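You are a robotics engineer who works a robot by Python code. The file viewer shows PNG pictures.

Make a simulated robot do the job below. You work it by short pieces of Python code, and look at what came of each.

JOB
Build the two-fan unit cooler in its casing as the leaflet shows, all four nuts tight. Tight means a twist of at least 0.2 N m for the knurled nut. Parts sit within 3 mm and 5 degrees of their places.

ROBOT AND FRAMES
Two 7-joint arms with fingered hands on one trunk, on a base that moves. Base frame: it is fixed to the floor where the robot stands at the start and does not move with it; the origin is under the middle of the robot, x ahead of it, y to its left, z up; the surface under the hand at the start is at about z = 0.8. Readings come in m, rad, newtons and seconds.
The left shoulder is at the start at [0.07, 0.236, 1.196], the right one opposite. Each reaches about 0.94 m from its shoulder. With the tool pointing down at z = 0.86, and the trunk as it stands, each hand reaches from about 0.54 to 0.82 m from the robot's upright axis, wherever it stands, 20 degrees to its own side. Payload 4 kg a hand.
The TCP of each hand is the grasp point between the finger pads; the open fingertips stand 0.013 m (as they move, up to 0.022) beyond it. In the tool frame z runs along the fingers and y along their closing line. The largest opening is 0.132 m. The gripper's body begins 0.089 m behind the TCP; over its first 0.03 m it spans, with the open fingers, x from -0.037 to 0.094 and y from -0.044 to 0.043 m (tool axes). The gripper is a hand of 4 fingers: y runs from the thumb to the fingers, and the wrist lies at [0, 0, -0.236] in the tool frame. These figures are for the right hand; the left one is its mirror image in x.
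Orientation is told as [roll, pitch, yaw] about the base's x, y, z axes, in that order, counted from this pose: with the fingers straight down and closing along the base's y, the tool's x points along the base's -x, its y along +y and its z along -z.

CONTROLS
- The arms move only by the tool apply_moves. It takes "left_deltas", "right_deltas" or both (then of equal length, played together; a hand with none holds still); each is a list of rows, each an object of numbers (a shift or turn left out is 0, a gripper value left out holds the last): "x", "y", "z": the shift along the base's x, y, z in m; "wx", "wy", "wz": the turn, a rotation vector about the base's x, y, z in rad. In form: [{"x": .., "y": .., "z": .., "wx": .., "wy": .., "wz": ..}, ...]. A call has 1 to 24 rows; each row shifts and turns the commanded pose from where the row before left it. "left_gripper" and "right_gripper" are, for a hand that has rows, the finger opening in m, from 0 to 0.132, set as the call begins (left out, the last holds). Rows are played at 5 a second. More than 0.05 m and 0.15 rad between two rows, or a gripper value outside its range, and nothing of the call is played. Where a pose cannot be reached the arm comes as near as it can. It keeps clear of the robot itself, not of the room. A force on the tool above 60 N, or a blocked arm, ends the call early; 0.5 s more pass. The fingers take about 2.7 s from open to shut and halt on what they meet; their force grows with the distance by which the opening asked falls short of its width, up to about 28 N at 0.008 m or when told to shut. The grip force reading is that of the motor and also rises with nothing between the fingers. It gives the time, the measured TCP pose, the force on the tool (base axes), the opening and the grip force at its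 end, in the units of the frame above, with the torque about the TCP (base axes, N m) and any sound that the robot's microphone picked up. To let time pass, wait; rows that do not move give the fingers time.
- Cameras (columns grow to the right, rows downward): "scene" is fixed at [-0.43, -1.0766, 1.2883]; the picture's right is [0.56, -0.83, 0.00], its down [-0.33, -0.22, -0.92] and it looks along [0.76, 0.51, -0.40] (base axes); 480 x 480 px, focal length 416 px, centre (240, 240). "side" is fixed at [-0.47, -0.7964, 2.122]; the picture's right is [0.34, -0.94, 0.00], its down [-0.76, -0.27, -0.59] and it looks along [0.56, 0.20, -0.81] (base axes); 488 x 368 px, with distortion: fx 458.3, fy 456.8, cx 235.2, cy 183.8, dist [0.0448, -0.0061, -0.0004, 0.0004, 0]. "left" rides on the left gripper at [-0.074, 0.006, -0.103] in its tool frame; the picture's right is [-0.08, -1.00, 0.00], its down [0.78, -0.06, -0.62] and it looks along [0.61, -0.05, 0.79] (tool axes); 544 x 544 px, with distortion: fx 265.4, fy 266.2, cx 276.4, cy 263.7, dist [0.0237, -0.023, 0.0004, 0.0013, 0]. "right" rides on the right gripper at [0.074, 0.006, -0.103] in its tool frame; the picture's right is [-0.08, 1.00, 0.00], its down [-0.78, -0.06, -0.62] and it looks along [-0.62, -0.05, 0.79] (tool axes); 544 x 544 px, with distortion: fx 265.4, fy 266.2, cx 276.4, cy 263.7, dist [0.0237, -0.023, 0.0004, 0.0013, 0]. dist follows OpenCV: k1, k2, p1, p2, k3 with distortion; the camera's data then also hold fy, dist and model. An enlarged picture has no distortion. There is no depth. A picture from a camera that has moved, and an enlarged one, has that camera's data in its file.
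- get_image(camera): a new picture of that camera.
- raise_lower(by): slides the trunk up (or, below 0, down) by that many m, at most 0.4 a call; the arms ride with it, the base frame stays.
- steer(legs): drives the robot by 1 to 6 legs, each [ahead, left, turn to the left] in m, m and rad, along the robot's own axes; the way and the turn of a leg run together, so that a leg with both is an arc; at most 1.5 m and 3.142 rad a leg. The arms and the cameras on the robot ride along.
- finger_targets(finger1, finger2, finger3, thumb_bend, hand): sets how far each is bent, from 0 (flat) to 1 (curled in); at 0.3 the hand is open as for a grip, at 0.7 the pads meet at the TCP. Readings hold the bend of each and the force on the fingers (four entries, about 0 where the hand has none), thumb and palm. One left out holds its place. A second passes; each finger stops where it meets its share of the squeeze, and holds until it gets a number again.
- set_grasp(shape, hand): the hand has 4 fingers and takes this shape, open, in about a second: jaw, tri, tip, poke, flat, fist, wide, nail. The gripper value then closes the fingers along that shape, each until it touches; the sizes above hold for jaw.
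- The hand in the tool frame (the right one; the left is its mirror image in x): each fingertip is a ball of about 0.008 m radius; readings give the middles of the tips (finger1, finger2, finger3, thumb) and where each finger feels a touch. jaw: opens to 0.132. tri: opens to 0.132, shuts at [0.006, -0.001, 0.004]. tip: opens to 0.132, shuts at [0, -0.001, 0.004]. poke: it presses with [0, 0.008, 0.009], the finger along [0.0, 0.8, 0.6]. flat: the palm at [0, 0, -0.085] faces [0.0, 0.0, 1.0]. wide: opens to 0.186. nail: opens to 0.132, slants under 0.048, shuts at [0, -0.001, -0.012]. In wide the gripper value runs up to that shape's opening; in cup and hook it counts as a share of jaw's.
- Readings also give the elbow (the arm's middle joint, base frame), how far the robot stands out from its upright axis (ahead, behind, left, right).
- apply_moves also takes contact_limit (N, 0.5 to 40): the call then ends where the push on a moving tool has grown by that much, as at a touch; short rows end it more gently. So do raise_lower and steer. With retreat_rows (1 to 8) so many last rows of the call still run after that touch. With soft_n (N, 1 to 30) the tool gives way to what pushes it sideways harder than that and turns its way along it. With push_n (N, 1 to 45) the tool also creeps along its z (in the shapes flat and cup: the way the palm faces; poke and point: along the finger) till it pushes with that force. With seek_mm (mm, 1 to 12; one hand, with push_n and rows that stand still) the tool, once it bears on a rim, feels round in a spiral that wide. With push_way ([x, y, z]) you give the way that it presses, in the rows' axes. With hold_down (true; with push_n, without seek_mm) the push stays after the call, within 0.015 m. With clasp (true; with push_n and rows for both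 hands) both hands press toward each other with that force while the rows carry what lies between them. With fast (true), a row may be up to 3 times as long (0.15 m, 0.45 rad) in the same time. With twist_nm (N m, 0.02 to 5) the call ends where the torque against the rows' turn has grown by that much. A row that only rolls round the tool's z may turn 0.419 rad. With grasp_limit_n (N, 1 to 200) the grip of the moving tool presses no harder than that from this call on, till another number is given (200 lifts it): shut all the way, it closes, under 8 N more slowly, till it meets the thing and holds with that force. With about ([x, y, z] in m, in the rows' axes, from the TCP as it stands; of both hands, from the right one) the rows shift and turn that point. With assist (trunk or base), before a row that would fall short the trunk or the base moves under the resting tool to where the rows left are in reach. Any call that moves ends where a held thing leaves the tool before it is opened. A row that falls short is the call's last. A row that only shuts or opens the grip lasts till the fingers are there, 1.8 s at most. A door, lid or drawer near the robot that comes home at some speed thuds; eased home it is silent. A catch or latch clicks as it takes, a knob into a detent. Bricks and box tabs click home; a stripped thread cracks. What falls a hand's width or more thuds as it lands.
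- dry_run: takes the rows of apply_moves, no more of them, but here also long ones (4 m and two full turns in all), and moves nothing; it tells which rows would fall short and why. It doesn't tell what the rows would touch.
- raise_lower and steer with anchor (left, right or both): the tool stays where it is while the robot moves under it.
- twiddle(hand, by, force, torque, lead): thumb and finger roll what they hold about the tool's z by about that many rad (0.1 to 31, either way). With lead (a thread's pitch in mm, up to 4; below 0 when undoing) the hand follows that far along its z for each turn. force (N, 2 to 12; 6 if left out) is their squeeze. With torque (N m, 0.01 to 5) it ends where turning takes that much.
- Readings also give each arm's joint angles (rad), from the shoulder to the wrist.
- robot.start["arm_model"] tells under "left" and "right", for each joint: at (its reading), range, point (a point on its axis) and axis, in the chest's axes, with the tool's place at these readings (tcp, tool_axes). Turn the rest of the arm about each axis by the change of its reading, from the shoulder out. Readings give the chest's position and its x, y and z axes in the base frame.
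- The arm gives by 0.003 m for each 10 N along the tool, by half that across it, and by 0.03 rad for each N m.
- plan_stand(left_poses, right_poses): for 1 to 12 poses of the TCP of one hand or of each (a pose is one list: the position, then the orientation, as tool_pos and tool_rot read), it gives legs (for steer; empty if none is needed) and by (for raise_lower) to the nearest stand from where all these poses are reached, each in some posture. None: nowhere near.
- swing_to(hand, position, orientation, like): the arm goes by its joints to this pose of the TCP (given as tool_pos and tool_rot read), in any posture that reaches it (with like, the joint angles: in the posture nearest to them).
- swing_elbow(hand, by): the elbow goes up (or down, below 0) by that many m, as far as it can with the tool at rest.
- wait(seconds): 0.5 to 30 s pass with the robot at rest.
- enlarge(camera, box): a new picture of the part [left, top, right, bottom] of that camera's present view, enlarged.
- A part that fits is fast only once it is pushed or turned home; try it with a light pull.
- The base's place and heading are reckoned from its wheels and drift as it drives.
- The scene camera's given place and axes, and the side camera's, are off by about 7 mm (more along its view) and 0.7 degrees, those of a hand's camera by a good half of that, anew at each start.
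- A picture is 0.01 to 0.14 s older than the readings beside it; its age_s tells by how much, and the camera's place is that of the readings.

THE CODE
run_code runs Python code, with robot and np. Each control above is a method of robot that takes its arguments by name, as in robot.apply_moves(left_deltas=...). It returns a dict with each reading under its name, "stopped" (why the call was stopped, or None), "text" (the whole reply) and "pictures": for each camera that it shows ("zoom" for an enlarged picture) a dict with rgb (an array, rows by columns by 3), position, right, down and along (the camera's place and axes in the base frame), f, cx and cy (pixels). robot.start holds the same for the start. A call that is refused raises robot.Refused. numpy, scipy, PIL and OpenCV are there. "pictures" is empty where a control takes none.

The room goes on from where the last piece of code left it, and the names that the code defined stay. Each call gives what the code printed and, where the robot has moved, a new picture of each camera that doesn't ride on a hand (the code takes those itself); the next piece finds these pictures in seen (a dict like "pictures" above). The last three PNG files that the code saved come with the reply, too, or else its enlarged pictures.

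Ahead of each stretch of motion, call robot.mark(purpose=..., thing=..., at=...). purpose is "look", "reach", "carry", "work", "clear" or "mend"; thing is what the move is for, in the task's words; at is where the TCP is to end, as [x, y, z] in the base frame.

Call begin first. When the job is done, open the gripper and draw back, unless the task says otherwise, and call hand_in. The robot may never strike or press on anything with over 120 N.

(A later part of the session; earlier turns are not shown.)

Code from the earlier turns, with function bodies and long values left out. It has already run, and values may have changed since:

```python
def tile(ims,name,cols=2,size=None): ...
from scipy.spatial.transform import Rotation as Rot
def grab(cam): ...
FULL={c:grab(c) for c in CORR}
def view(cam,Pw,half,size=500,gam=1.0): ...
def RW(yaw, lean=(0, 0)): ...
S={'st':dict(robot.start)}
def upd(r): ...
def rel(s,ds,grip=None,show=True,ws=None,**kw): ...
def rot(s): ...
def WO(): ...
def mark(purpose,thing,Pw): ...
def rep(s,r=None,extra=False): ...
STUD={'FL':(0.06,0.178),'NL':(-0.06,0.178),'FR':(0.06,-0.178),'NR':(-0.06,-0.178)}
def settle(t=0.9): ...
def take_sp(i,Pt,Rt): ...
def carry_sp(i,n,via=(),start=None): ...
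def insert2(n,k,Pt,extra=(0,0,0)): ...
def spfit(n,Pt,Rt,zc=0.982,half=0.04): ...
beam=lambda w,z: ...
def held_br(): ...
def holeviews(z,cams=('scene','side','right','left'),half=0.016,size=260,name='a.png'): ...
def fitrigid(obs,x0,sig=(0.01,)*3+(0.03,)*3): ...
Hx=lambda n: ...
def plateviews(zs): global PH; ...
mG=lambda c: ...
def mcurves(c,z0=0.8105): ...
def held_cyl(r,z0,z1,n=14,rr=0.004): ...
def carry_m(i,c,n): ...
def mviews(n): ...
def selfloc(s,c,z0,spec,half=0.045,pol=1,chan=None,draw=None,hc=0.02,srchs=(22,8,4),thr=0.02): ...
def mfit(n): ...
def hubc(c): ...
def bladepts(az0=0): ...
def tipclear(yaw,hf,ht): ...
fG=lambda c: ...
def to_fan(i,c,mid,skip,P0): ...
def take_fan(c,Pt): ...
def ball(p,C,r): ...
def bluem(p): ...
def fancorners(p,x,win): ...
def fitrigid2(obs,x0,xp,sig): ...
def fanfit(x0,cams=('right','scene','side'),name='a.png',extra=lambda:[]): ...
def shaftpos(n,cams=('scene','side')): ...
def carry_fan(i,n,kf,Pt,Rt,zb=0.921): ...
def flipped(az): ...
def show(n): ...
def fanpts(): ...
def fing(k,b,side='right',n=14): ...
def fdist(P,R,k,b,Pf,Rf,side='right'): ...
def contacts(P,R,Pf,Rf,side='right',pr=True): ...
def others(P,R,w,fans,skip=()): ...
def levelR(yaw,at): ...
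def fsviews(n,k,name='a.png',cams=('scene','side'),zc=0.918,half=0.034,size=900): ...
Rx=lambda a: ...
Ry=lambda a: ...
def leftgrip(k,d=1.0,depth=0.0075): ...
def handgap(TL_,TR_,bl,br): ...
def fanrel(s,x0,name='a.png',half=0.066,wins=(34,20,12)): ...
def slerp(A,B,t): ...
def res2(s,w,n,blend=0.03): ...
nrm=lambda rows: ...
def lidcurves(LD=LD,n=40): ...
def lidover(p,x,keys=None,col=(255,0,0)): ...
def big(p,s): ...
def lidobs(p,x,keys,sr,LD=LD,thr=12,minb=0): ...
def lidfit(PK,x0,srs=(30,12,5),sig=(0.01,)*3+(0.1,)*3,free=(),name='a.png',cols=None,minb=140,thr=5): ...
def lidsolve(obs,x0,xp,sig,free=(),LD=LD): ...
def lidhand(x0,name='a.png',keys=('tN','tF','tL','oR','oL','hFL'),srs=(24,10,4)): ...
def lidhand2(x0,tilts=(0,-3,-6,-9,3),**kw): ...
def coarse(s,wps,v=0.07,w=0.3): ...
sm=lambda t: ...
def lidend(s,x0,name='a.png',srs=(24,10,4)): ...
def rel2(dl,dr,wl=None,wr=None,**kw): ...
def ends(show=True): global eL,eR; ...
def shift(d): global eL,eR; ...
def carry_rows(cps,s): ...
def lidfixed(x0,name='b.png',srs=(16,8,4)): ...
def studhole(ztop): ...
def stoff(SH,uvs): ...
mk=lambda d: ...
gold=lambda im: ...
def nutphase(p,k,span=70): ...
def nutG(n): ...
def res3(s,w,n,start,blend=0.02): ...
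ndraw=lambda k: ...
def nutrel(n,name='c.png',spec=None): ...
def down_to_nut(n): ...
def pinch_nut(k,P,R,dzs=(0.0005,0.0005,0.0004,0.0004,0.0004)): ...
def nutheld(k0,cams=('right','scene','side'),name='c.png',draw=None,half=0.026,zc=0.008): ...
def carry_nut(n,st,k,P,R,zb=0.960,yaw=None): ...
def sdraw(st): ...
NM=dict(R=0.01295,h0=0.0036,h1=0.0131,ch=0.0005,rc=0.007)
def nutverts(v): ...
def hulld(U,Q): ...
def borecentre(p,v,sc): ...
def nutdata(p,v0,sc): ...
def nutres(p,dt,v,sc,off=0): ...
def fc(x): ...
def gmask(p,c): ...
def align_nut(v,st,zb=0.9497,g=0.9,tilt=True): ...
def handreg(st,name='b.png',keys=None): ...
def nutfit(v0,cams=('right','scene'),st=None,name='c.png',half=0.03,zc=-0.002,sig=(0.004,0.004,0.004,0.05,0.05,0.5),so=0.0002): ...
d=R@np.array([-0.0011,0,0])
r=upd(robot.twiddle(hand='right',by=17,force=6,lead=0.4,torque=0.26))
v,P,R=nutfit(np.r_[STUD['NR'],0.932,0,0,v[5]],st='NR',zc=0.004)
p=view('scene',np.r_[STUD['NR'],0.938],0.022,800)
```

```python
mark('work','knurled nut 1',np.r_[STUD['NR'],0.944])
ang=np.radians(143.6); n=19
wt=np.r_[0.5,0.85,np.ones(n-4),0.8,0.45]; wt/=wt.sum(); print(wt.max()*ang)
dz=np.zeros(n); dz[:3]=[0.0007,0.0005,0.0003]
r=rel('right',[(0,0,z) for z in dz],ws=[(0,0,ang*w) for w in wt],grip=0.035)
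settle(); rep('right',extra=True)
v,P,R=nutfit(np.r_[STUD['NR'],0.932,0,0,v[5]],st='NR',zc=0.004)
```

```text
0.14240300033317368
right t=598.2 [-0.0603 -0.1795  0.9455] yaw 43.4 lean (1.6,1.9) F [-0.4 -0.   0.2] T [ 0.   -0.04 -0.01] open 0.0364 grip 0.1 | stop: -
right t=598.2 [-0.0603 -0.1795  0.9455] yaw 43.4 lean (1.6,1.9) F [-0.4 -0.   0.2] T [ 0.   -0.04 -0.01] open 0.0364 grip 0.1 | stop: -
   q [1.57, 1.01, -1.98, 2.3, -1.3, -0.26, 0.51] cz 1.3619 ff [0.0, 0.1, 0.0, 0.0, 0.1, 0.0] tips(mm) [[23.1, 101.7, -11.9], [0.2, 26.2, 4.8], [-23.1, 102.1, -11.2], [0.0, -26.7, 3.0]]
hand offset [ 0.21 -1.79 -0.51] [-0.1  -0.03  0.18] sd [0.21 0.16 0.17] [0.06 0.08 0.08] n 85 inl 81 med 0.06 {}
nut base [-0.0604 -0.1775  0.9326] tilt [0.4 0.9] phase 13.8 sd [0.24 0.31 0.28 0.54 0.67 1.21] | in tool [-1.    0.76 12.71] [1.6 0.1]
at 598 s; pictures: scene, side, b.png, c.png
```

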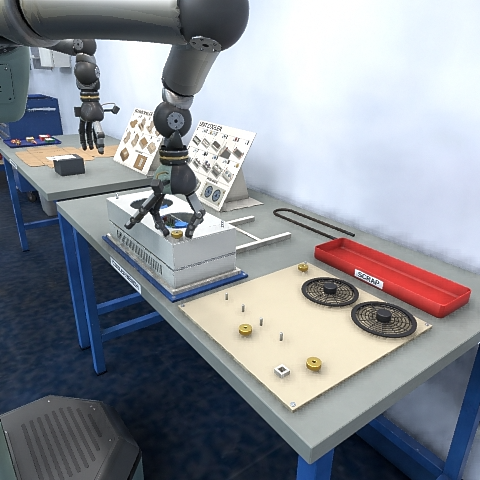

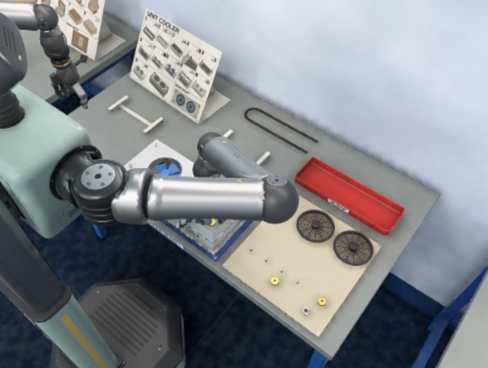

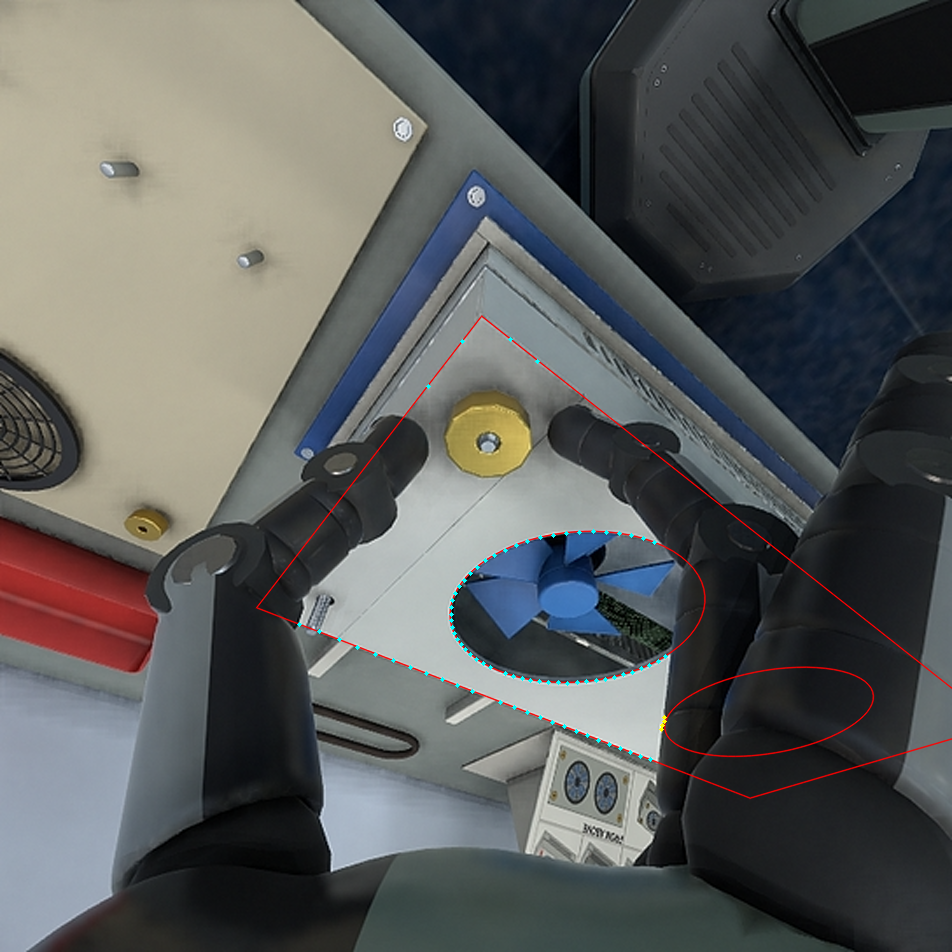

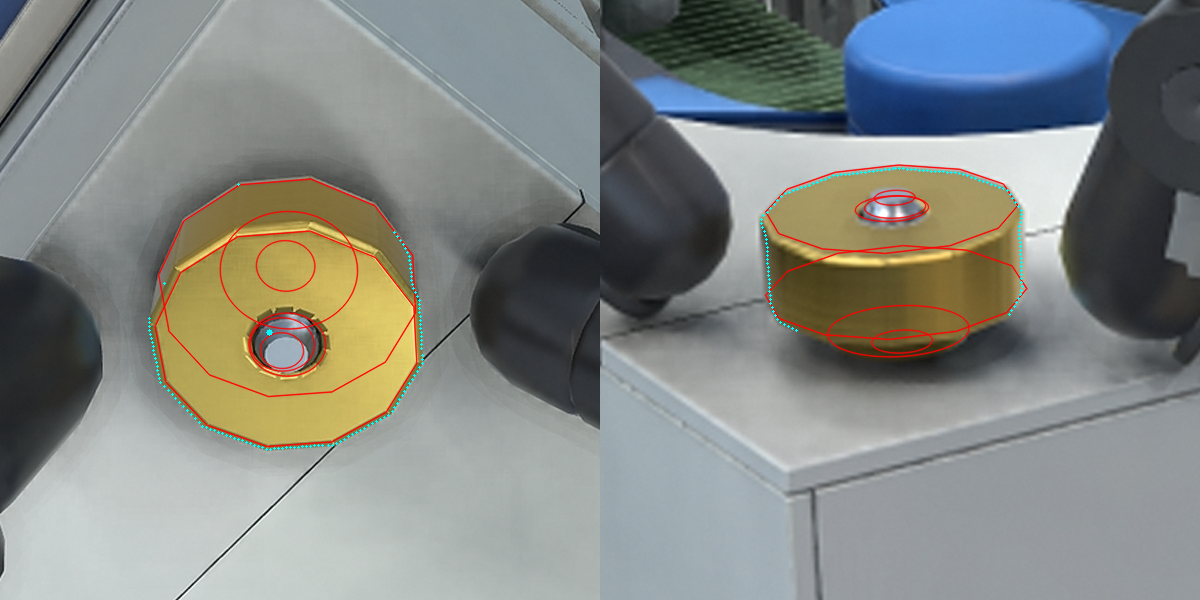

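```python
Rt=RW(43.6); w=Rot.from_matrix(Rt@rot('right').T).as_rotvec(); 
tgt=np.r_[v[:2],0.9449]+Rt@[0,0.0010,0]; d=tgt-P; print(P,d,np.degrees(w))
d[:2]*=0.9
r=rel('right',[d*0.45,d*0.35,d*0.2],ws=[w*0.45,w*0.35,w*0.2],grip=0.029)
r=rel('right',[(0,0,0)],grip=0.0,grasp_limit_n=22); upd(robot.wait(seconds=0.5)); rep('right',extra=True)
```

```text
[-0.0602 -0.1783  0.9453] [-0.0009  0.0015 -0.0004] [ 1.9033 -1.5904  0.2237]
right t=599.3 [-0.0618 -0.1797  0.9452] yaw 43.5 lean (-0.1,0.2) F [ 0.   0.  -0.4] T [-0.02 -0.02  0.01] open 0.0276 grip 0.0 | stop: -
right t=600.6 [-0.0618 -0.1799  0.9448] yaw 43.5 lean (-0.1,0.2) F [1.3 0.2 0.3] T [ 0.04 -0.01 -0.03] open 0.0197 grip 21.7 | stop: -
right t=601.1 [-0.0618 -0.1799  0.9448] yaw 43.5 lean (-0.1,0.2) F [ 0.  -0.3 -0.4] T [ 0.05  0.03 -0.03] open 0.0197 grip 21.8 | stop: -
   q [1.56, 1.06, -1.98, 2.32, -1.26, -0.29, 0.47] cz 1.3619 ff [0.0, 19.6, 0.0, 0.0, 20.2, 0.1] tips(mm) [[23.5, 85.2, -0.1], [0.1, 16.3, 4.7], [-23.7, 86.2, 0.2], [0.4, -18.7, 3.7]]
   meanF [ 0.9 -0.4  0.2]   touch [None, [0.4, 11.7, 4.4], None, [-1.2, -13.1, 3.3]]
at 601 s; pictures: scene, side
```

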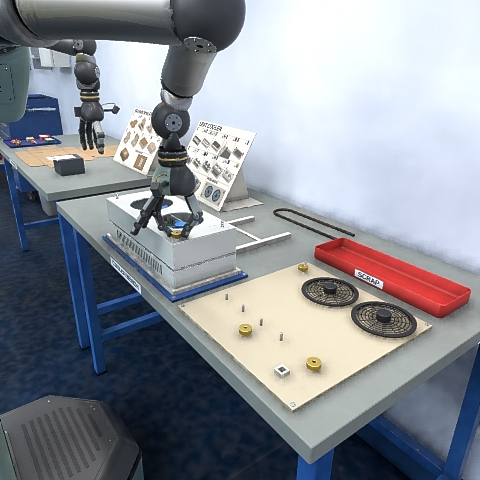

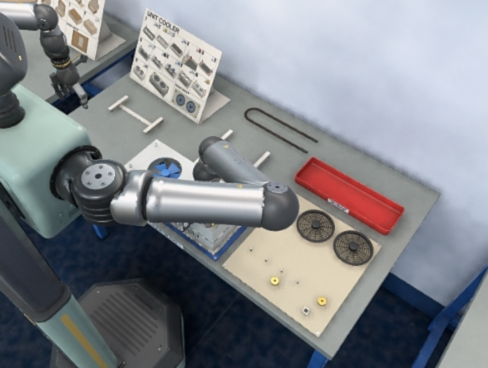

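```python
r=rel('right',[(0,0,0)]*12,ws=[(0,0,-0.04)]*12,twist_nm=0.27); rep('right',extra=True); print(r['stopped'])
v,P,R=nutfit(np.r_[STUD['NR'],0.932,0,0,v[5]],st='NR',zc=0.004)
```

```text
right t=603.8 [-0.0614 -0.1797  0.9447] yaw 16.3 lean (0.2,-0.1) F [-0.5 -3.4 -0.1] T [ 0.01 -0.01  0.05] open 0.0194 grip 21.9 | stop: -
right t=603.8 [-0.0614 -0.1797  0.9447] yaw 16.3 lean (0.2,-0.1) F [-0.5 -3.4 -0.1] T [ 0.01 -0.01  0.05] open 0.0194 grip 21.9 | stop: -
   q [1.53, 1.06, -1.94, 2.32, -1.28, -0.29, 0.94] cz 1.3628 ff [0.0, 19.2, 0.0, 0.0, 21.3, 0.0] tips(mm) [[22.6, 77.8, 1.8], [0.1, 16.3, 4.7], [-23.0, 79.5, 3.5], [0.4, -18.7, 3.7]]
   touch [None, [-0.2, 12.3, 4.6], None, [-0.3, -12.7, 4.0]]
None
hand offset [ 0.52 -1.69  0.75] [-0.04 -0.03  0.09] sd [0.27 0.08 0.35] [0.12 0.1  0.08] n 61 inl 59 med 0.08 {}
nut base [-0.0595 -0.1773  0.932 ] tilt [-4.1  1.6] phase 18.1 sd [0.52 0.39 0.49 1.06 2.22 2.53] | in tool [-1.71 -0.36 12.47] [3.7 2.7]
at 604 s; pictures: scene, side, b.png, c.png
```

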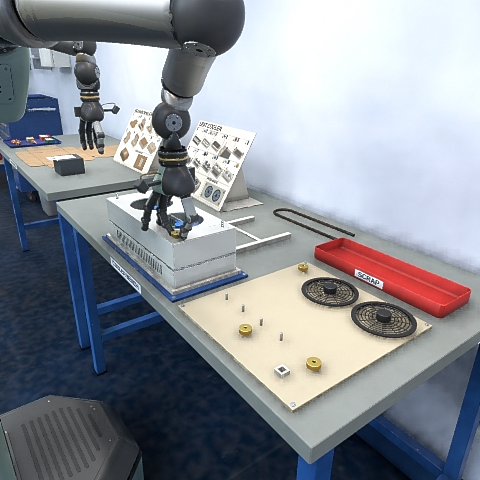

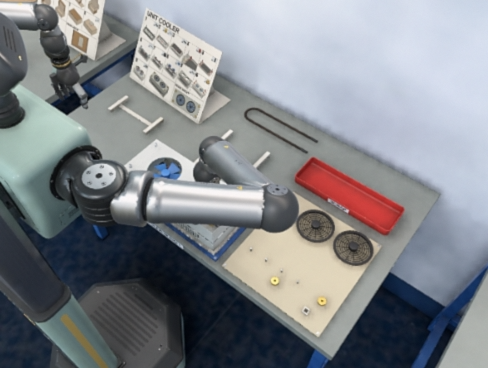

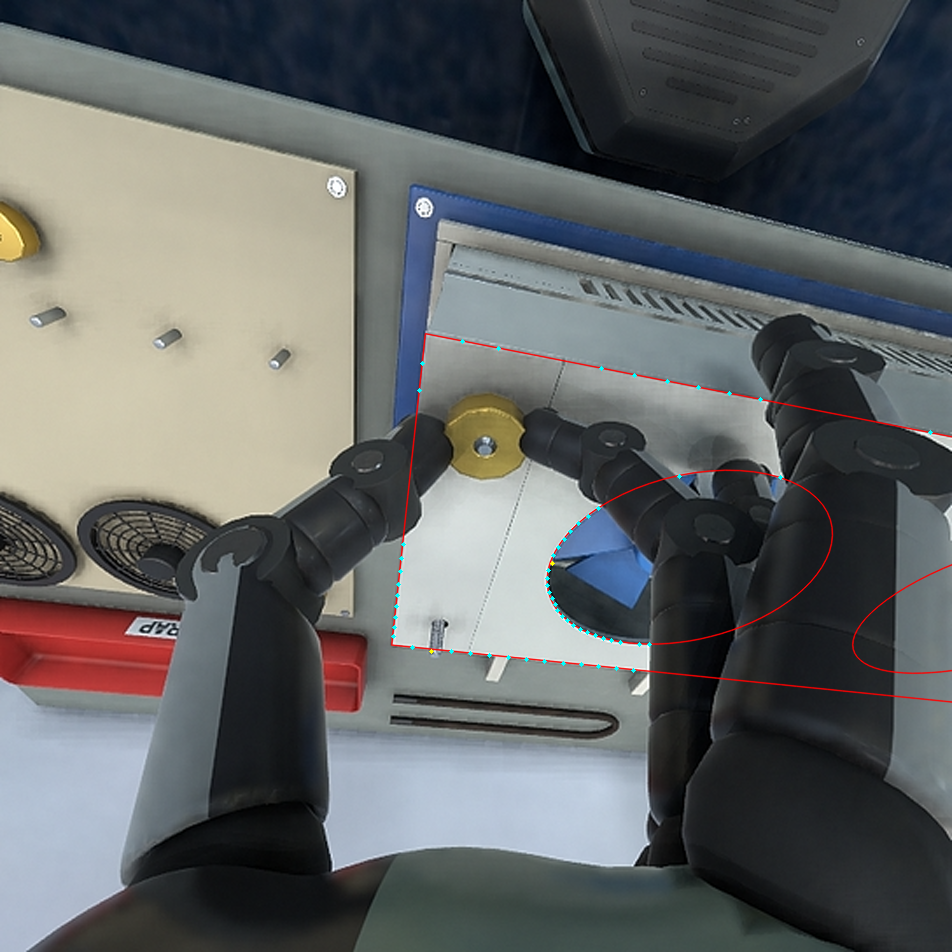

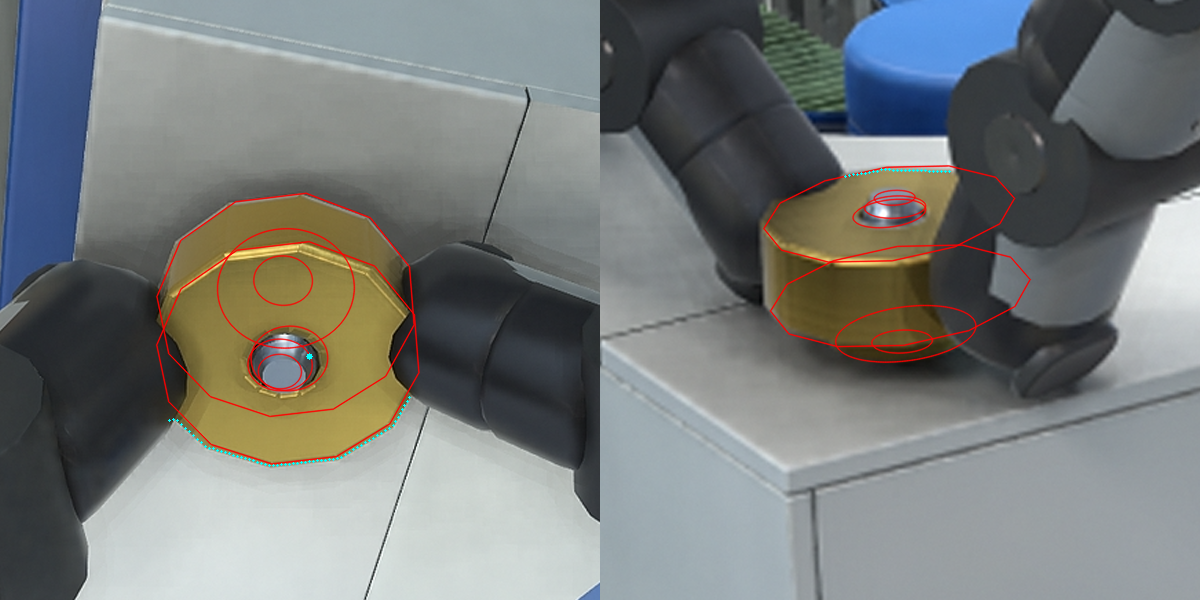

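```python
r=rel('right',[(0,-0.0002,0)]*3+[(0,0,0)]*21,ws=[(0,0,-0.06)]*24,twist_nm=0.2); rep('right',extra=True); print(r['stopped'])
def tq(n=3,s='right'):
    T=[];F=[]
    for i in range(n):
        upd(robot.wait(seconds=0.5)); T.append(np.array(S['st'][s+'_torque'])@WO()); F.append(np.array(S['last'][s+'_mean force'])@WO())
    print('T',np.round(np.array(T)[:,2],2),'mean',np.round(np.mean(T,0),3),'F',np.round(np.mean(F,0),1)); return np.mean(T,0)
g=robot.get_image(camera='right'); print({k:g[k] for k in g if 'torque' in k})
```

```text
right t=608.8 [-0.0614 -0.1795  0.9444] yaw -66.5 lean (0.1,0.1) F [-0.5  1.3 -0.6] T [ 0.05 -0.05  0.03] open 0.0191 grip 22.5 | stop: -
right t=608.8 [-0.0614 -0.1795  0.9444] yaw -66.5 lean (0.1,0.1) F [-0.5  1.3 -0.6] T [ 0.05 -0.05  0.03] open 0.0191 grip 22.5 | stop: -
   q [1.53, 1.07, -1.93, 2.32, -1.29, -0.28, 2.38] cz 1.3602 ff [0.1, 20.8, 0.0, 0.0, 21.0, 0.1] tips(mm) [[22.6, 77.8, 1.8], [0.5, 17.6, 5.5], [-23.0, 79.5, 3.5], [0.4, -18.7, 3.7]]
   touch [None, [-0.2, 12.4, 5.0], None, [-0.1, -11.8, 2.2]]
None
{}
at 609 s; pictures: scene, side
```

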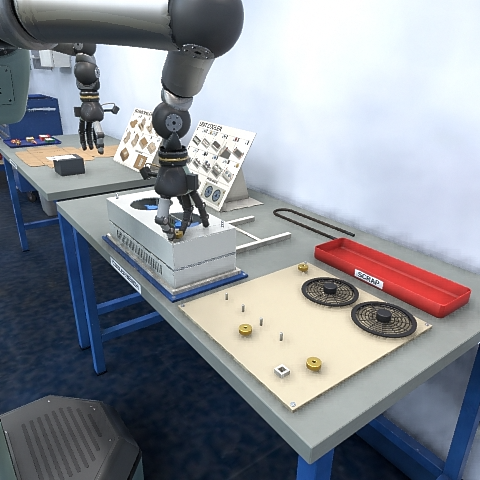

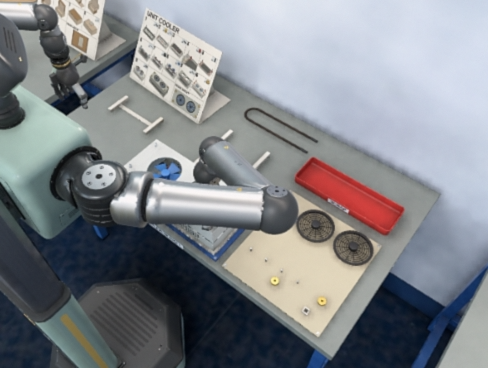

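```python
r=rel('right',[(0,0,0)]*8,ws=[(0,0,-0.06)]*8,twist_nm=0.2); rep('right',extra=True); print(r['stopped'])
p=view('scene',np.r_[STUD['NR'],0.938],0.022,800)
tile([p['rgb']],'a.png',1)
```

```text
right t=611.4 [-0.0615 -0.1796  0.9448] yaw -93.9 lean (0.2,-0.0) F [ 1.2  1.1 -2.6] T [ 0.02 -0.07  0.02] open 0.0191 grip 22.2 | stop: -
right t=611.4 [-0.0615 -0.1796  0.9448] yaw -93.9 lean (0.2,-0.0) F [ 1.2  1.1 -2.6] T [ 0.02 -0.07  0.02] open 0.0191 grip 22.2 | stop: -
   q [1.5, 1.08, -1.89, 2.33, -1.3, -0.29, 2.86] cz 1.36 ff [0.0, 21.0, 0.0, 0.1, 19.2, 0.1] tips(mm) [[22.6, 77.8, 1.8], [0.5, 17.6, 5.5], [-23.0, 79.5, 3.5], [0.4, -18.7, 3.7]]
   touch [None, [0.1, 12.3, 4.6], None, [-0.1, -11.6, 3.4]]
None
at 611 s; pictures: scene, side, a.png
```

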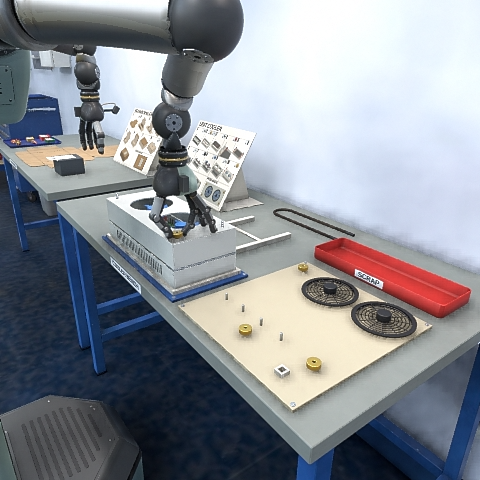

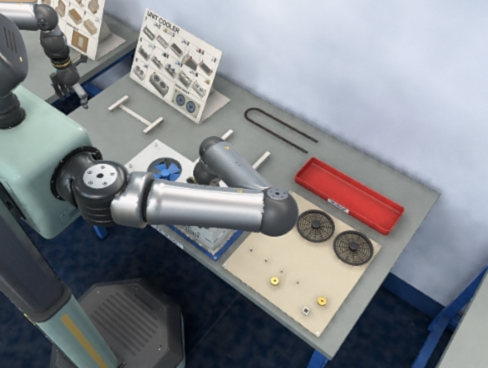

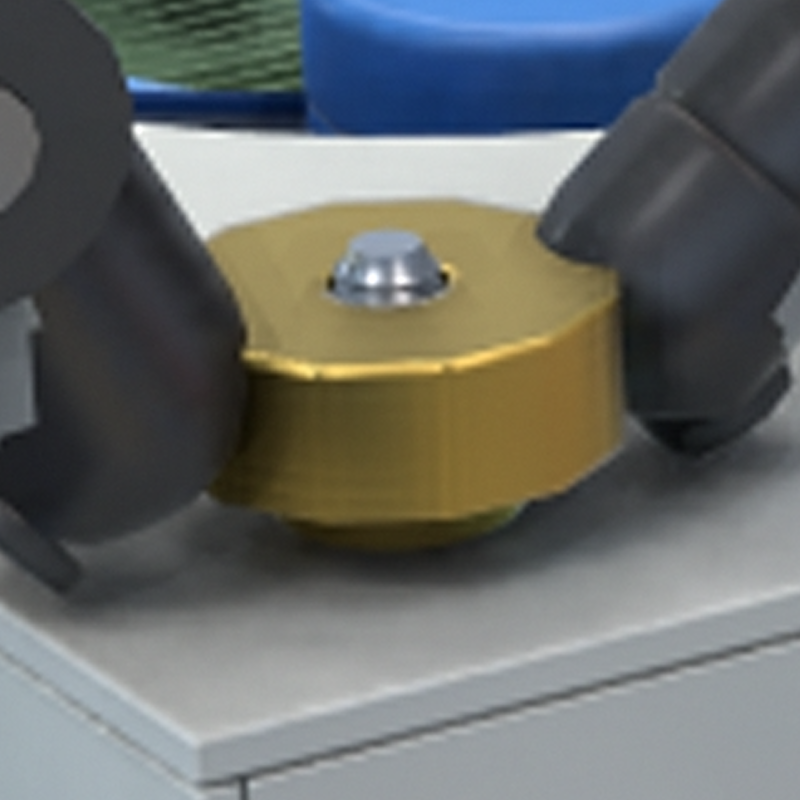

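```python
def ramp(total,mx):
    n=int(np.ceil(abs(total)/mx+1.2)); n=max(n,4); wt=np.r_[0.5,0.85,np.ones(n-4),0.85,0.5]; return total*wt/wt.sum()
def backturn(deg,dz=0.0,dxy=(0,0),op=0.033):
    rel('right',[(0,0,0)],grip=op,show=False)
    ws=ramp(np.radians(deg),0.36); n=len(ws); ds=[np.r_[dxy,dz]/n]*n
    rel('right',ds,ws=[(0,0,w) for w in ws]); 
def regrip(f=20):
    rel('right',[(0,0,0)],grip=0.0,grasp_limit_n=f,show=False); upd(robot.wait(seconds=0.5)); rep('right',extra=True)
backturn(240)
v,P,R=nutfit(np.r_[STUD['NR'],0.932,0,0,np.radians(26)],st='NR',zc=0.004)
```

```text
right t=616.1 [-0.0618 -0.1797  0.9442] yaw 146.1 lean (0.1,-0.0) F [ 0.  -0.6  0.5] T [-0.01  0.03 -0.01] open 0.0339 grip 0.1 | stop: -
hand offset [-0.8  -1.18 -0.79] [-0.07 -0.05  0.07] sd [0.07 0.11 0.1 ] [0.03 0.09 0.04] n 95 inl 94 med 0.07 {}
nut base [-0.0608 -0.1778  0.9328] tilt [-1.1  0.3] phase 0.6 sd [0.46 0.35 0.57 1.45 1.42 1.55] | in tool [-0.17 -0.02 12.29] [-1.1  0.3]
at 616 s; pictures: scene, side, b.png, c.png
```

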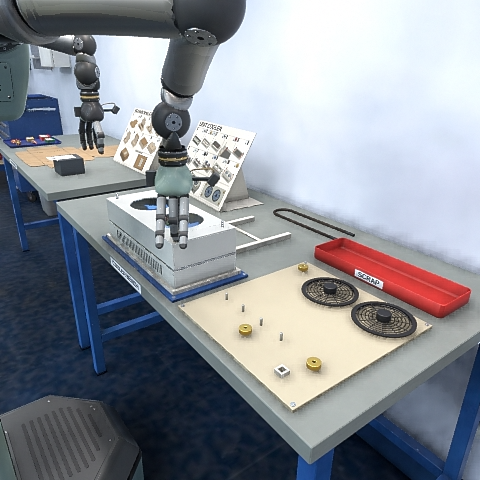

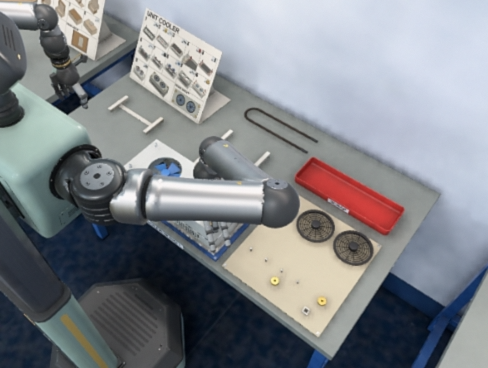

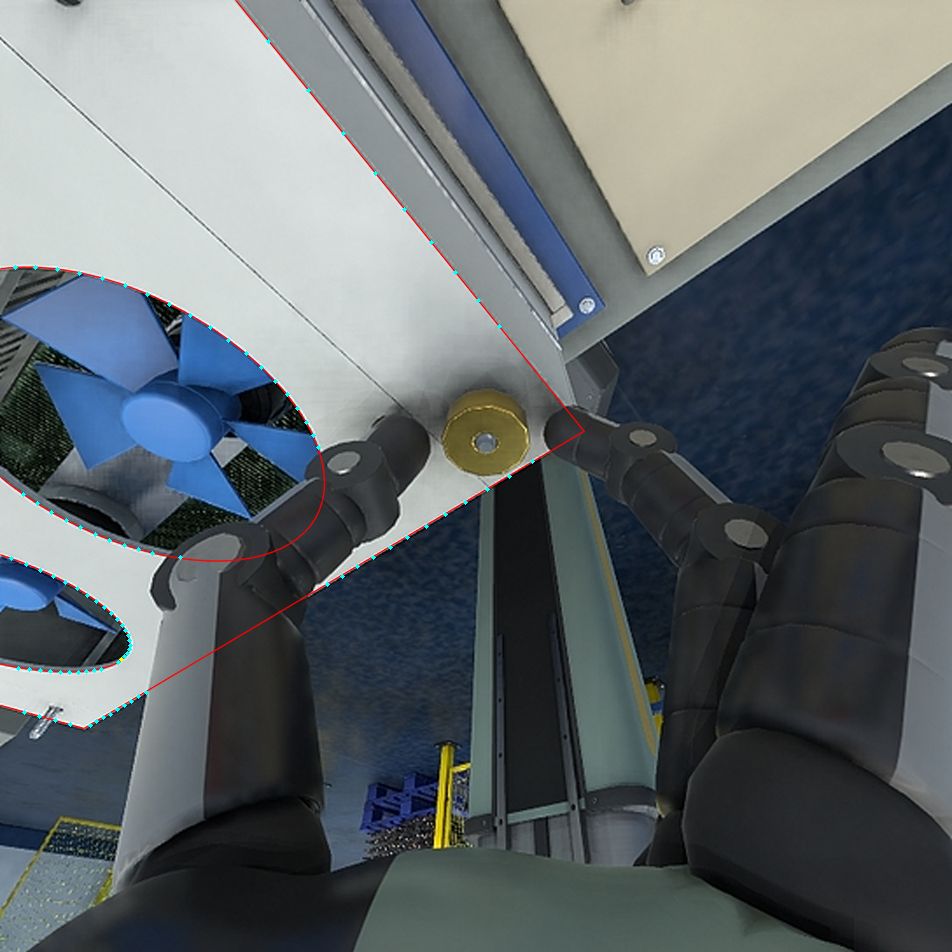

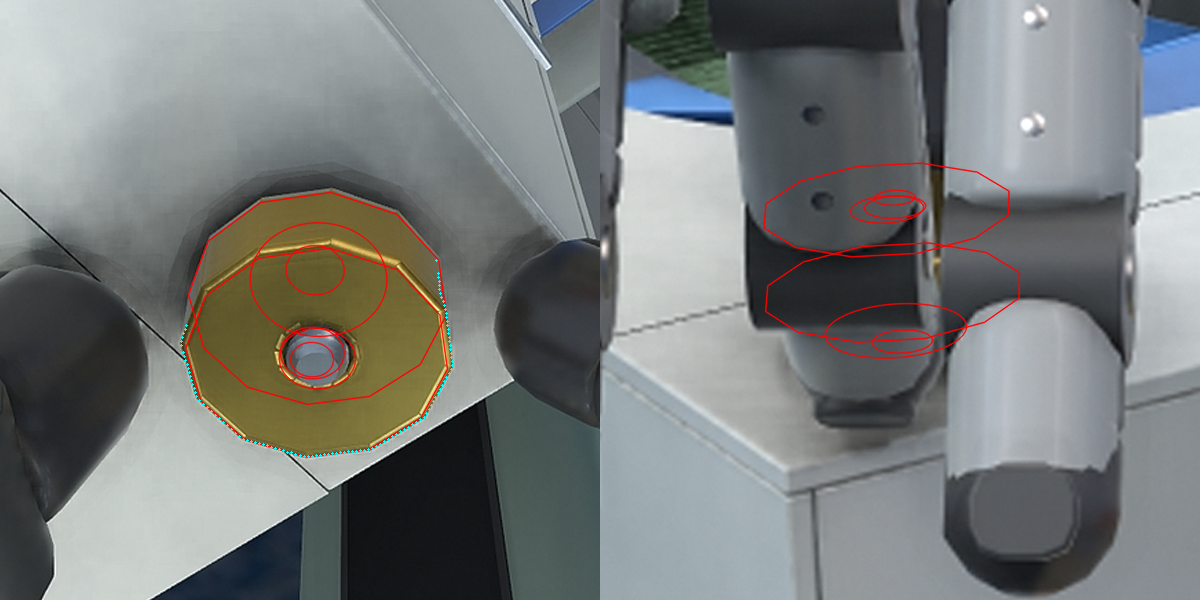

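```python
regrip(22)
def turn(total,step,tw,dz=0.0):
    left=total
    while left>1e-3:
        n=min(24,int(np.ceil(left/step-1e-6))); a=min(step,left/n)
        r=rel('right',[(0,0,dz*a/6.283)]*n,ws=[(0,0,-a)]*n,twist_nm=tw); left-=a*n
        if r['stopped']: print(r['stopped']); break
    rep('right',extra=True); return r
r=turn(np.radians(236),0.086,0.2)
```

```text
right t=618.1 [-0.0602 -0.1793  0.945 ] yaw 145.8 lean (0.1,0.0) F [0.3 0.3 0.2] T [0.   0.02 0.  ] open 0.0208 grip 21.8 | stop: -
   q [1.6, 1.05, -2.04, 2.32, -1.23, -0.29, -1.32] cz 1.3647 ff [0.0, 19.3, 0.1, 0.0, 19.7, 0.0] tips(mm) [[23.1, 79.6, 2.9], [0.0, 16.9, 4.4], [-23.0, 83.5, 1.1], [0.3, -19.6, 2.8]]
   meanF [0.2 0.9 0.2]   touch [None, [0.9, 12.1, 4.9], None, [-1.1, -12.8, 2.9]]
right t=623.3 [-0.0601 -0.1792  0.9453] yaw 27.7 lean (0.2,0.0) F [ 1.7 -0.  -0.9] T [ 0.03 -0.01  0.04] open 0.0191 grip 21.8 | stop: -
right t=628.3 [-0.0603 -0.1796  0.9451] yaw -90.2 lean (-0.1,0.1) F [ 2.7  1.5 -0.2] T [ 0.02 -0.05  0.  ] open 0.019 grip 22.0 | stop: -
right t=628.3 [-0.0603 -0.1796  0.9451] yaw -90.2 lean (-0.1,0.1) F [ 2.7  1.5 -0.2] T [ 0.02 -0.05  0.  ] open 0.019 grip 22.0 | stop: -
   q [1.49, 1.08, -1.9, 2.33, -1.3, -0.3, 2.8] cz 1.3623 ff [0.0, 21.3, 0.0, 0.0, 18.8, 0.0] tips(mm) [[23.1, 78.2, 4.3], [0.0, 16.9, 4.4], [-22.4, 78.9, 4.9], [-0.1, -18.5, 3.6]]
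   touch [None, [0.5, 11.9, 5.1], None, [0.1, -12.4, 2.0]]
at 628 s; pictures: scene, side
```

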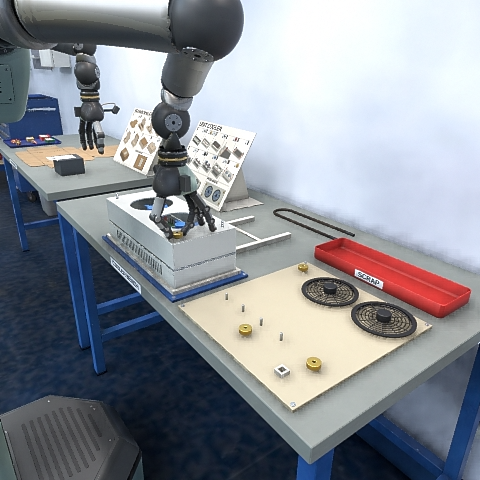

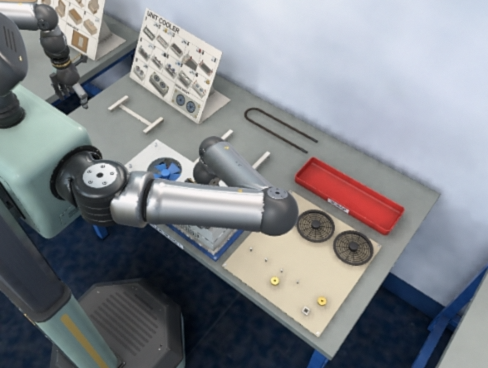

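```python
p_old=p
p=view('scene',np.r_[STUD['NR'],0.938],0.022,800)
tile([p_old['rgb'],p['rgb']],'a.png',2)
FULL['right']=grab('right'); q=view('right',np.r_[STUD['NR'],0.936],0.03,800); tile([q['rgb']],'b.png',1)
```

```text
at 628 s; pictures: a.png, b.png
```

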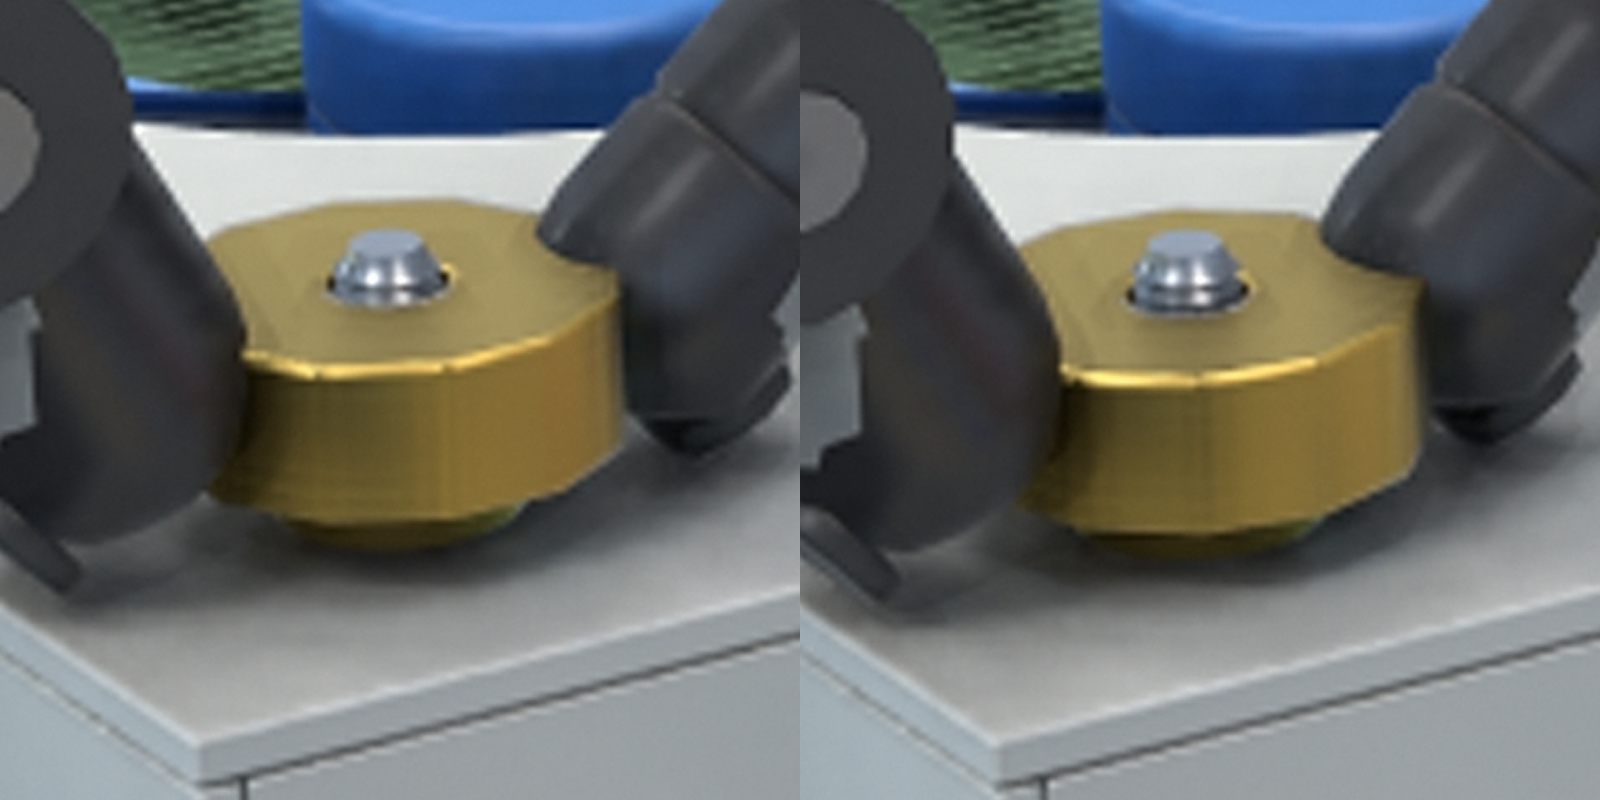

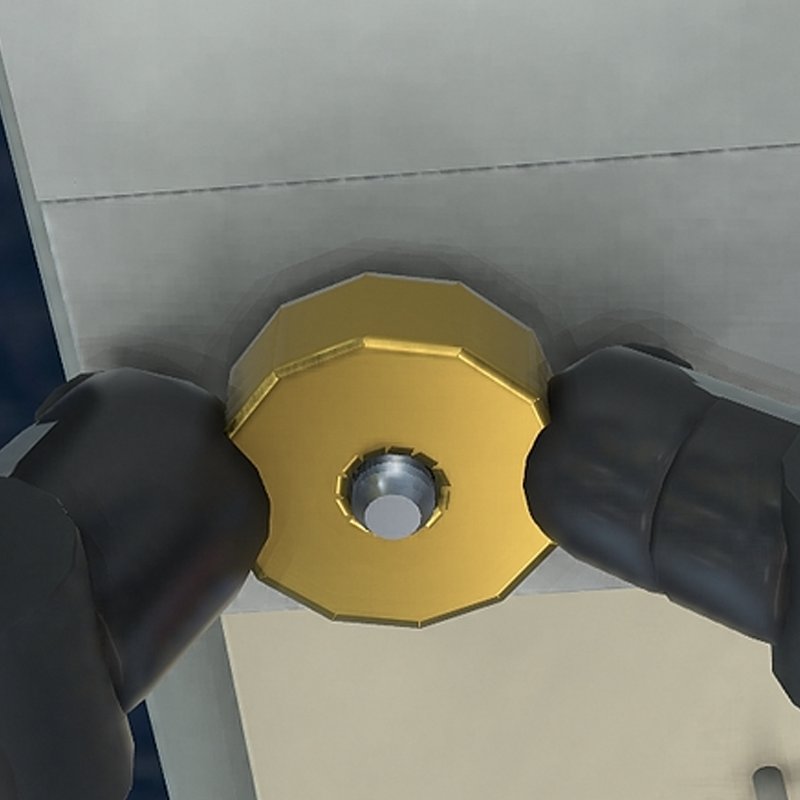

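```python
backturn(240,dz=-0.0003)
regrip(22)
r=turn(np.radians(236),0.086,0.2)
```

```text
right t=632.9 [-0.0608 -0.1795  0.9461] yaw 149.8 lean (0.1,-0.1) F [ 0.2  1.6 -0.5] T [ 0.01 -0.01 -0.04] open 0.0333 grip 0.0 | stop: -
right t=634.9 [-0.0612 -0.1803  0.9439] yaw 149.8 lean (0.2,-0.1) F [ 0.1 -0.9 -0.8] T [-0.    0.01 -0.03] open 0.0214 grip 22.2 | stop: -
   q [1.61, 1.05, -2.05, 2.32, -1.22, -0.28, -1.39] cz 1.3623 ff [0.0, 18.9, 0.0, 0.0, 18.2, 0.0] tips(mm) [[22.8, 84.9, 0.7], [1.1, 17.2, 4.5], [-23.8, 85.1, 1.5], [0.4, -18.6, 3.5]]
   meanF [-0.4 -0.1 -0.2]   touch [None, [1.3, 12.6, 5.3], None, [-1.3, -13.0, 3.3]]
right t=640.1 [-0.061  -0.1787  0.9437] yaw 31.6 lean (-0.1,0.1) F [-0.1 -0.  -0.3] T [0.01 0.01 0.03] open 0.0214 grip 21.9 | stop: -
right t=646.3 [-0.0595 -0.1799  0.9508] yaw -86.0 lean (-0.2,-0.0) F [ 3.7 -0.2  9.6] T [0.03 0.04 0.23] open 0.0185 grip 22.1 | stop: -
right t=646.3 [-0.0595 -0.1799  0.9508] yaw -86.0 lean (-0.2,-0.0) F [ 3.7 -0.2  9.6] T [0.03 0.04 0.23] open 0.0185 grip 22.1 | stop: -
   q [1.52, 1.08, -1.9, 2.33, -1.31, -0.28, 2.74] cz 1.3605 ff [0.1, 19.9, 0.0, 0.0, 22.9, 0.0] tips(mm) [[23.9, 77.2, 3.7], [-0.1, 12.6, 2.6], [-23.3, 77.9, 2.4], [0.5, -12.0, -0.1]]
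   touch [None, [-4.0, 10.6, 11.5], None, [3.2, -13.0, 10.4]]
at 646 s; pictures: scene, side
```

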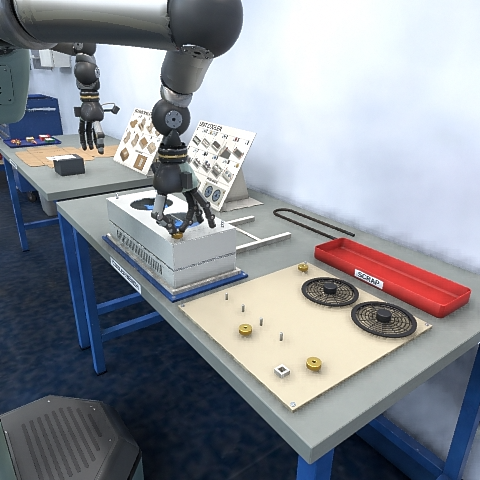

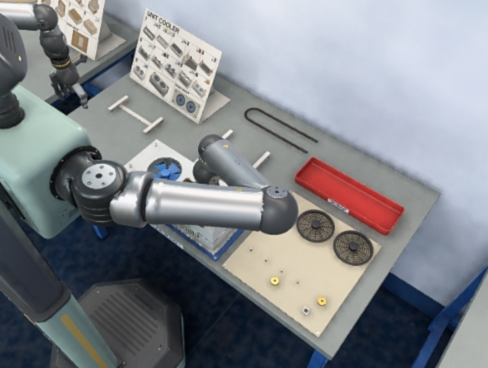

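```python
p_old=p
p=view('scene',np.r_[STUD['NR'],0.938],0.022,800)
tile([p_old['rgb'],p['rgb']],'a.png',2)
FULL['right']=grab('right'); q=view('right',np.r_[STUD['NR'],0.936],0.03,800); tile([q['rgb']],'b.png',1)
print(r['text'][-1300:])
```

```text
eft_gripper_force: 0.0
left_shape: jaw
left_bend: [0.46, 0.46, 0.46, 0.47]
left_finger forces: [0.1, 0.1, 0.1, 0.1, 0.0, 0.1]
left_fingertips: [[-0.023, 0.0464, 0.0062], [0.0006, 0.0472, 0.0061], [0.024, 0.0466, 0.0068], [-0.0002, -0.0486, 0.0043]]
left_joint angles: [1.984, 1.292, -2.145, 2.114, -1.367, 0.009, -2.363]
left_elbow: [0.3121, 0.3516, 1.3924]
right_tool_pos: [0.1949, -0.4848, 0.9508]
right_tool_rot: [0.003, 0.0, -1.842]
right_ft_force: [3.4, -1.4, 9.6]
right_torque: [0.04, 0.03, 0.23]
right_opening: 0.0185
right_gripper_force: 22.1
right_shape: tip
right_bend: [0.26, 0.68, 0.26, 0.66]
right_finger forces: [0.1, 19.9, 0.0, 0.0, 22.9, 0.0]
right_fingertips: [[0.0239, 0.0772, 0.0037], [-0.0001, 0.0126, 0.0026], [-0.0233, 0.0779, 0.0024], [0.0005, -0.012, -0.0001]]
right_touch: [-, [-0.004, 0.0106, 0.0115], -, [0.0032, -0.013, 0.0104]]
right_joint angles: [1.518, 1.079, -1.899, 2.334, -1.311, -0.279, 2.735]
right_elbow: [0.0303, -0.7027, 1.3433]
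right joints allow a turn about the tool's z of: [0.175, -5.76]
trunk travel left (down, up): [-0.842, 0.098]
robot x, y, heading: [-0.0475, -0.1208, -0.33]
stands out: [0.506, 0.288, 0.64, 0.598]
chest position: [-0.0425, -0.1181, 1.3605]
chest axes: [[0.9466, -0.3224, -0.0027], [0.3223, 0.9466, -0.0008], [0.0028, -0.0001, 1.0]]
at 646 s; pictures: a.png, b.png
```

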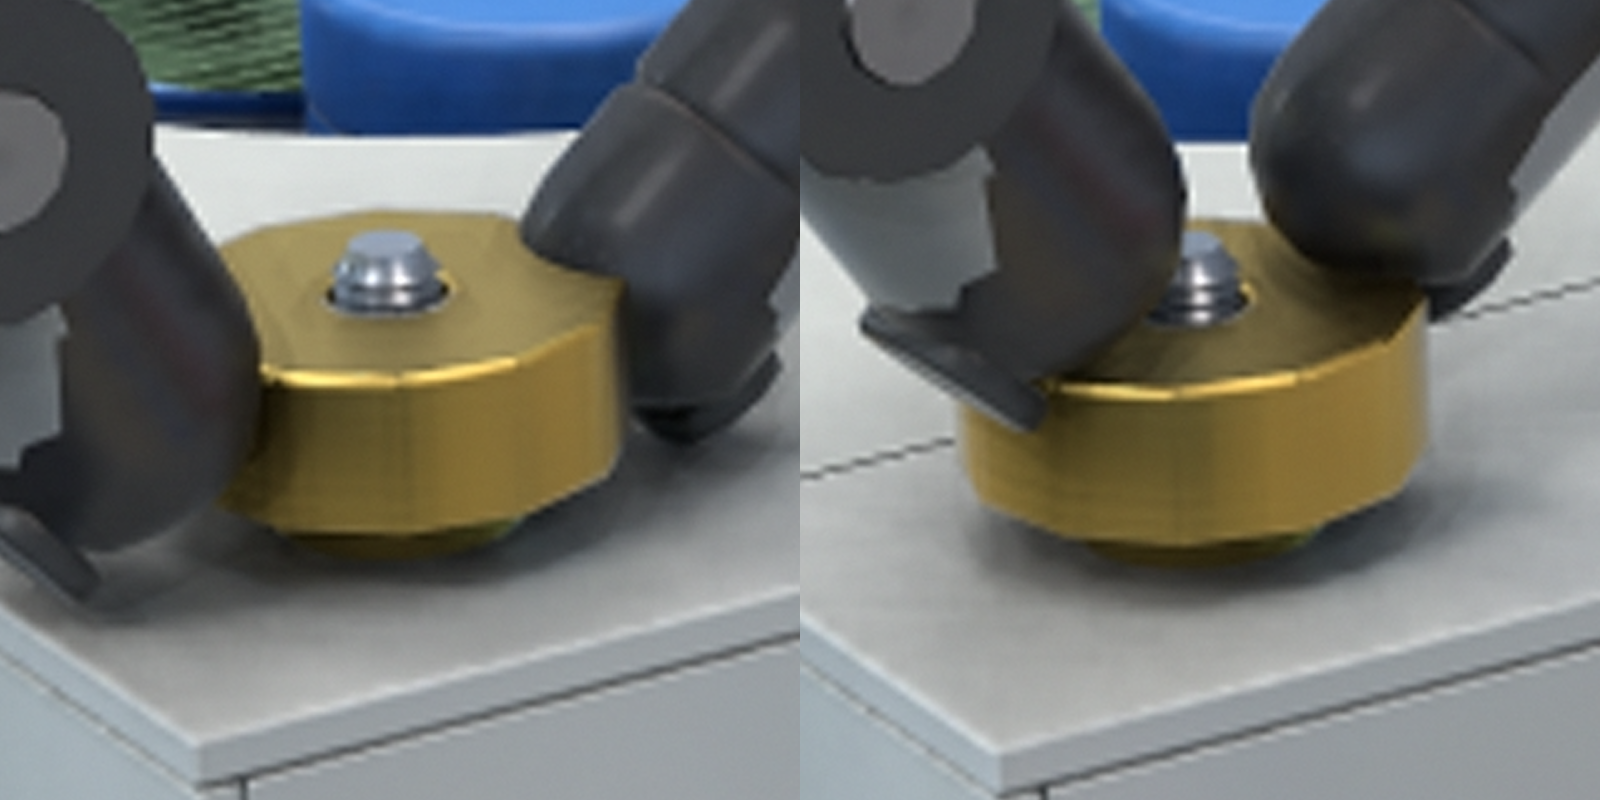

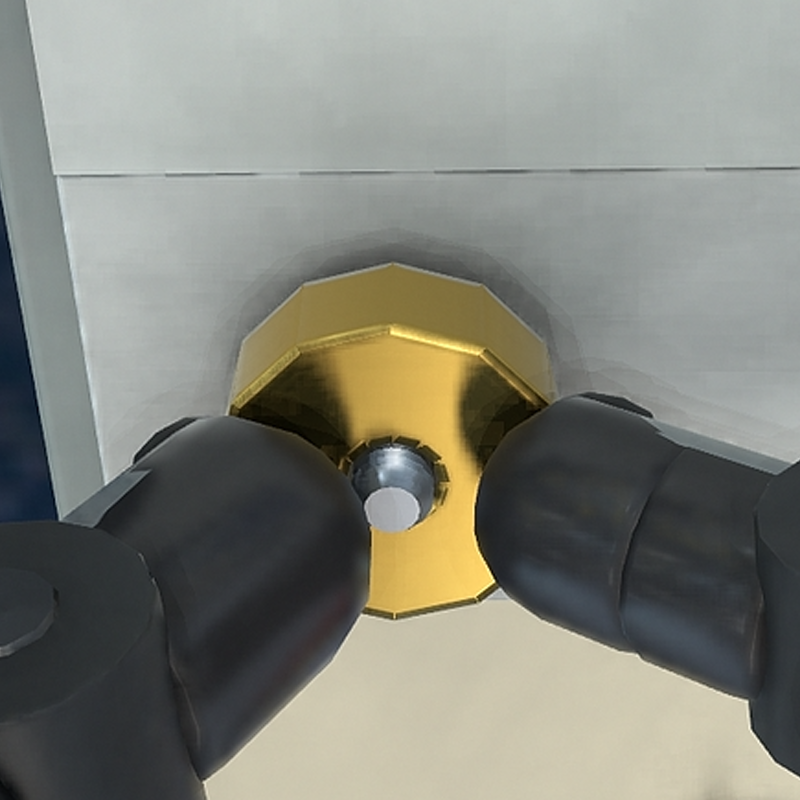

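```python
q0=q
r=rel('right',[(0,0,0)]*3,ws=[(0,0,-0.05)]*3,twist_nm=0.15); rep('right',extra=True)
FULL['right']=grab('right'); q=view('right',np.r_[STUD['NR'],0.936],0.03,800)
p_old=p; p=view('scene',np.r_[STUD['NR'],0.938],0.022,800)
tile([q0['rgb'],q['rgb']],'b.png',2); tile([p_old['rgb'],p['rgb']],'a.png',2)
```

```text
right t=647.3 [-0.0594 -0.1801  0.9507] yaw -94.7 lean (0.0,-0.1) F [ 3.3 -0.6 11.3] T [-0.01 -0.03  0.35] open 0.0185 grip 22.1 | stop: -
right t=647.3 [-0.0594 -0.1801  0.9507] yaw -94.7 lean (0.0,-0.1) F [ 3.3 -0.6 11.3] T [-0.01 -0.03  0.35] open 0.0185 grip 22.1 | stop: -
   q [1.51, 1.08, -1.88, 2.33, -1.31, -0.27, 2.88] cz 1.3606 ff [0.0, 21.9, 0.0, 0.0, 22.7, 0.0] tips(mm) [[23.9, 77.2, 3.7], [-0.1, 12.6, 2.6], [-23.3, 77.9, 2.4], [0.5, -12.0, -0.1]]
   touch [None, [-4.1, 11.6, 10.8], None, [3.6, -13.0, 11.6]]
at 647 s; pictures: scene, side, b.png, a.png
```

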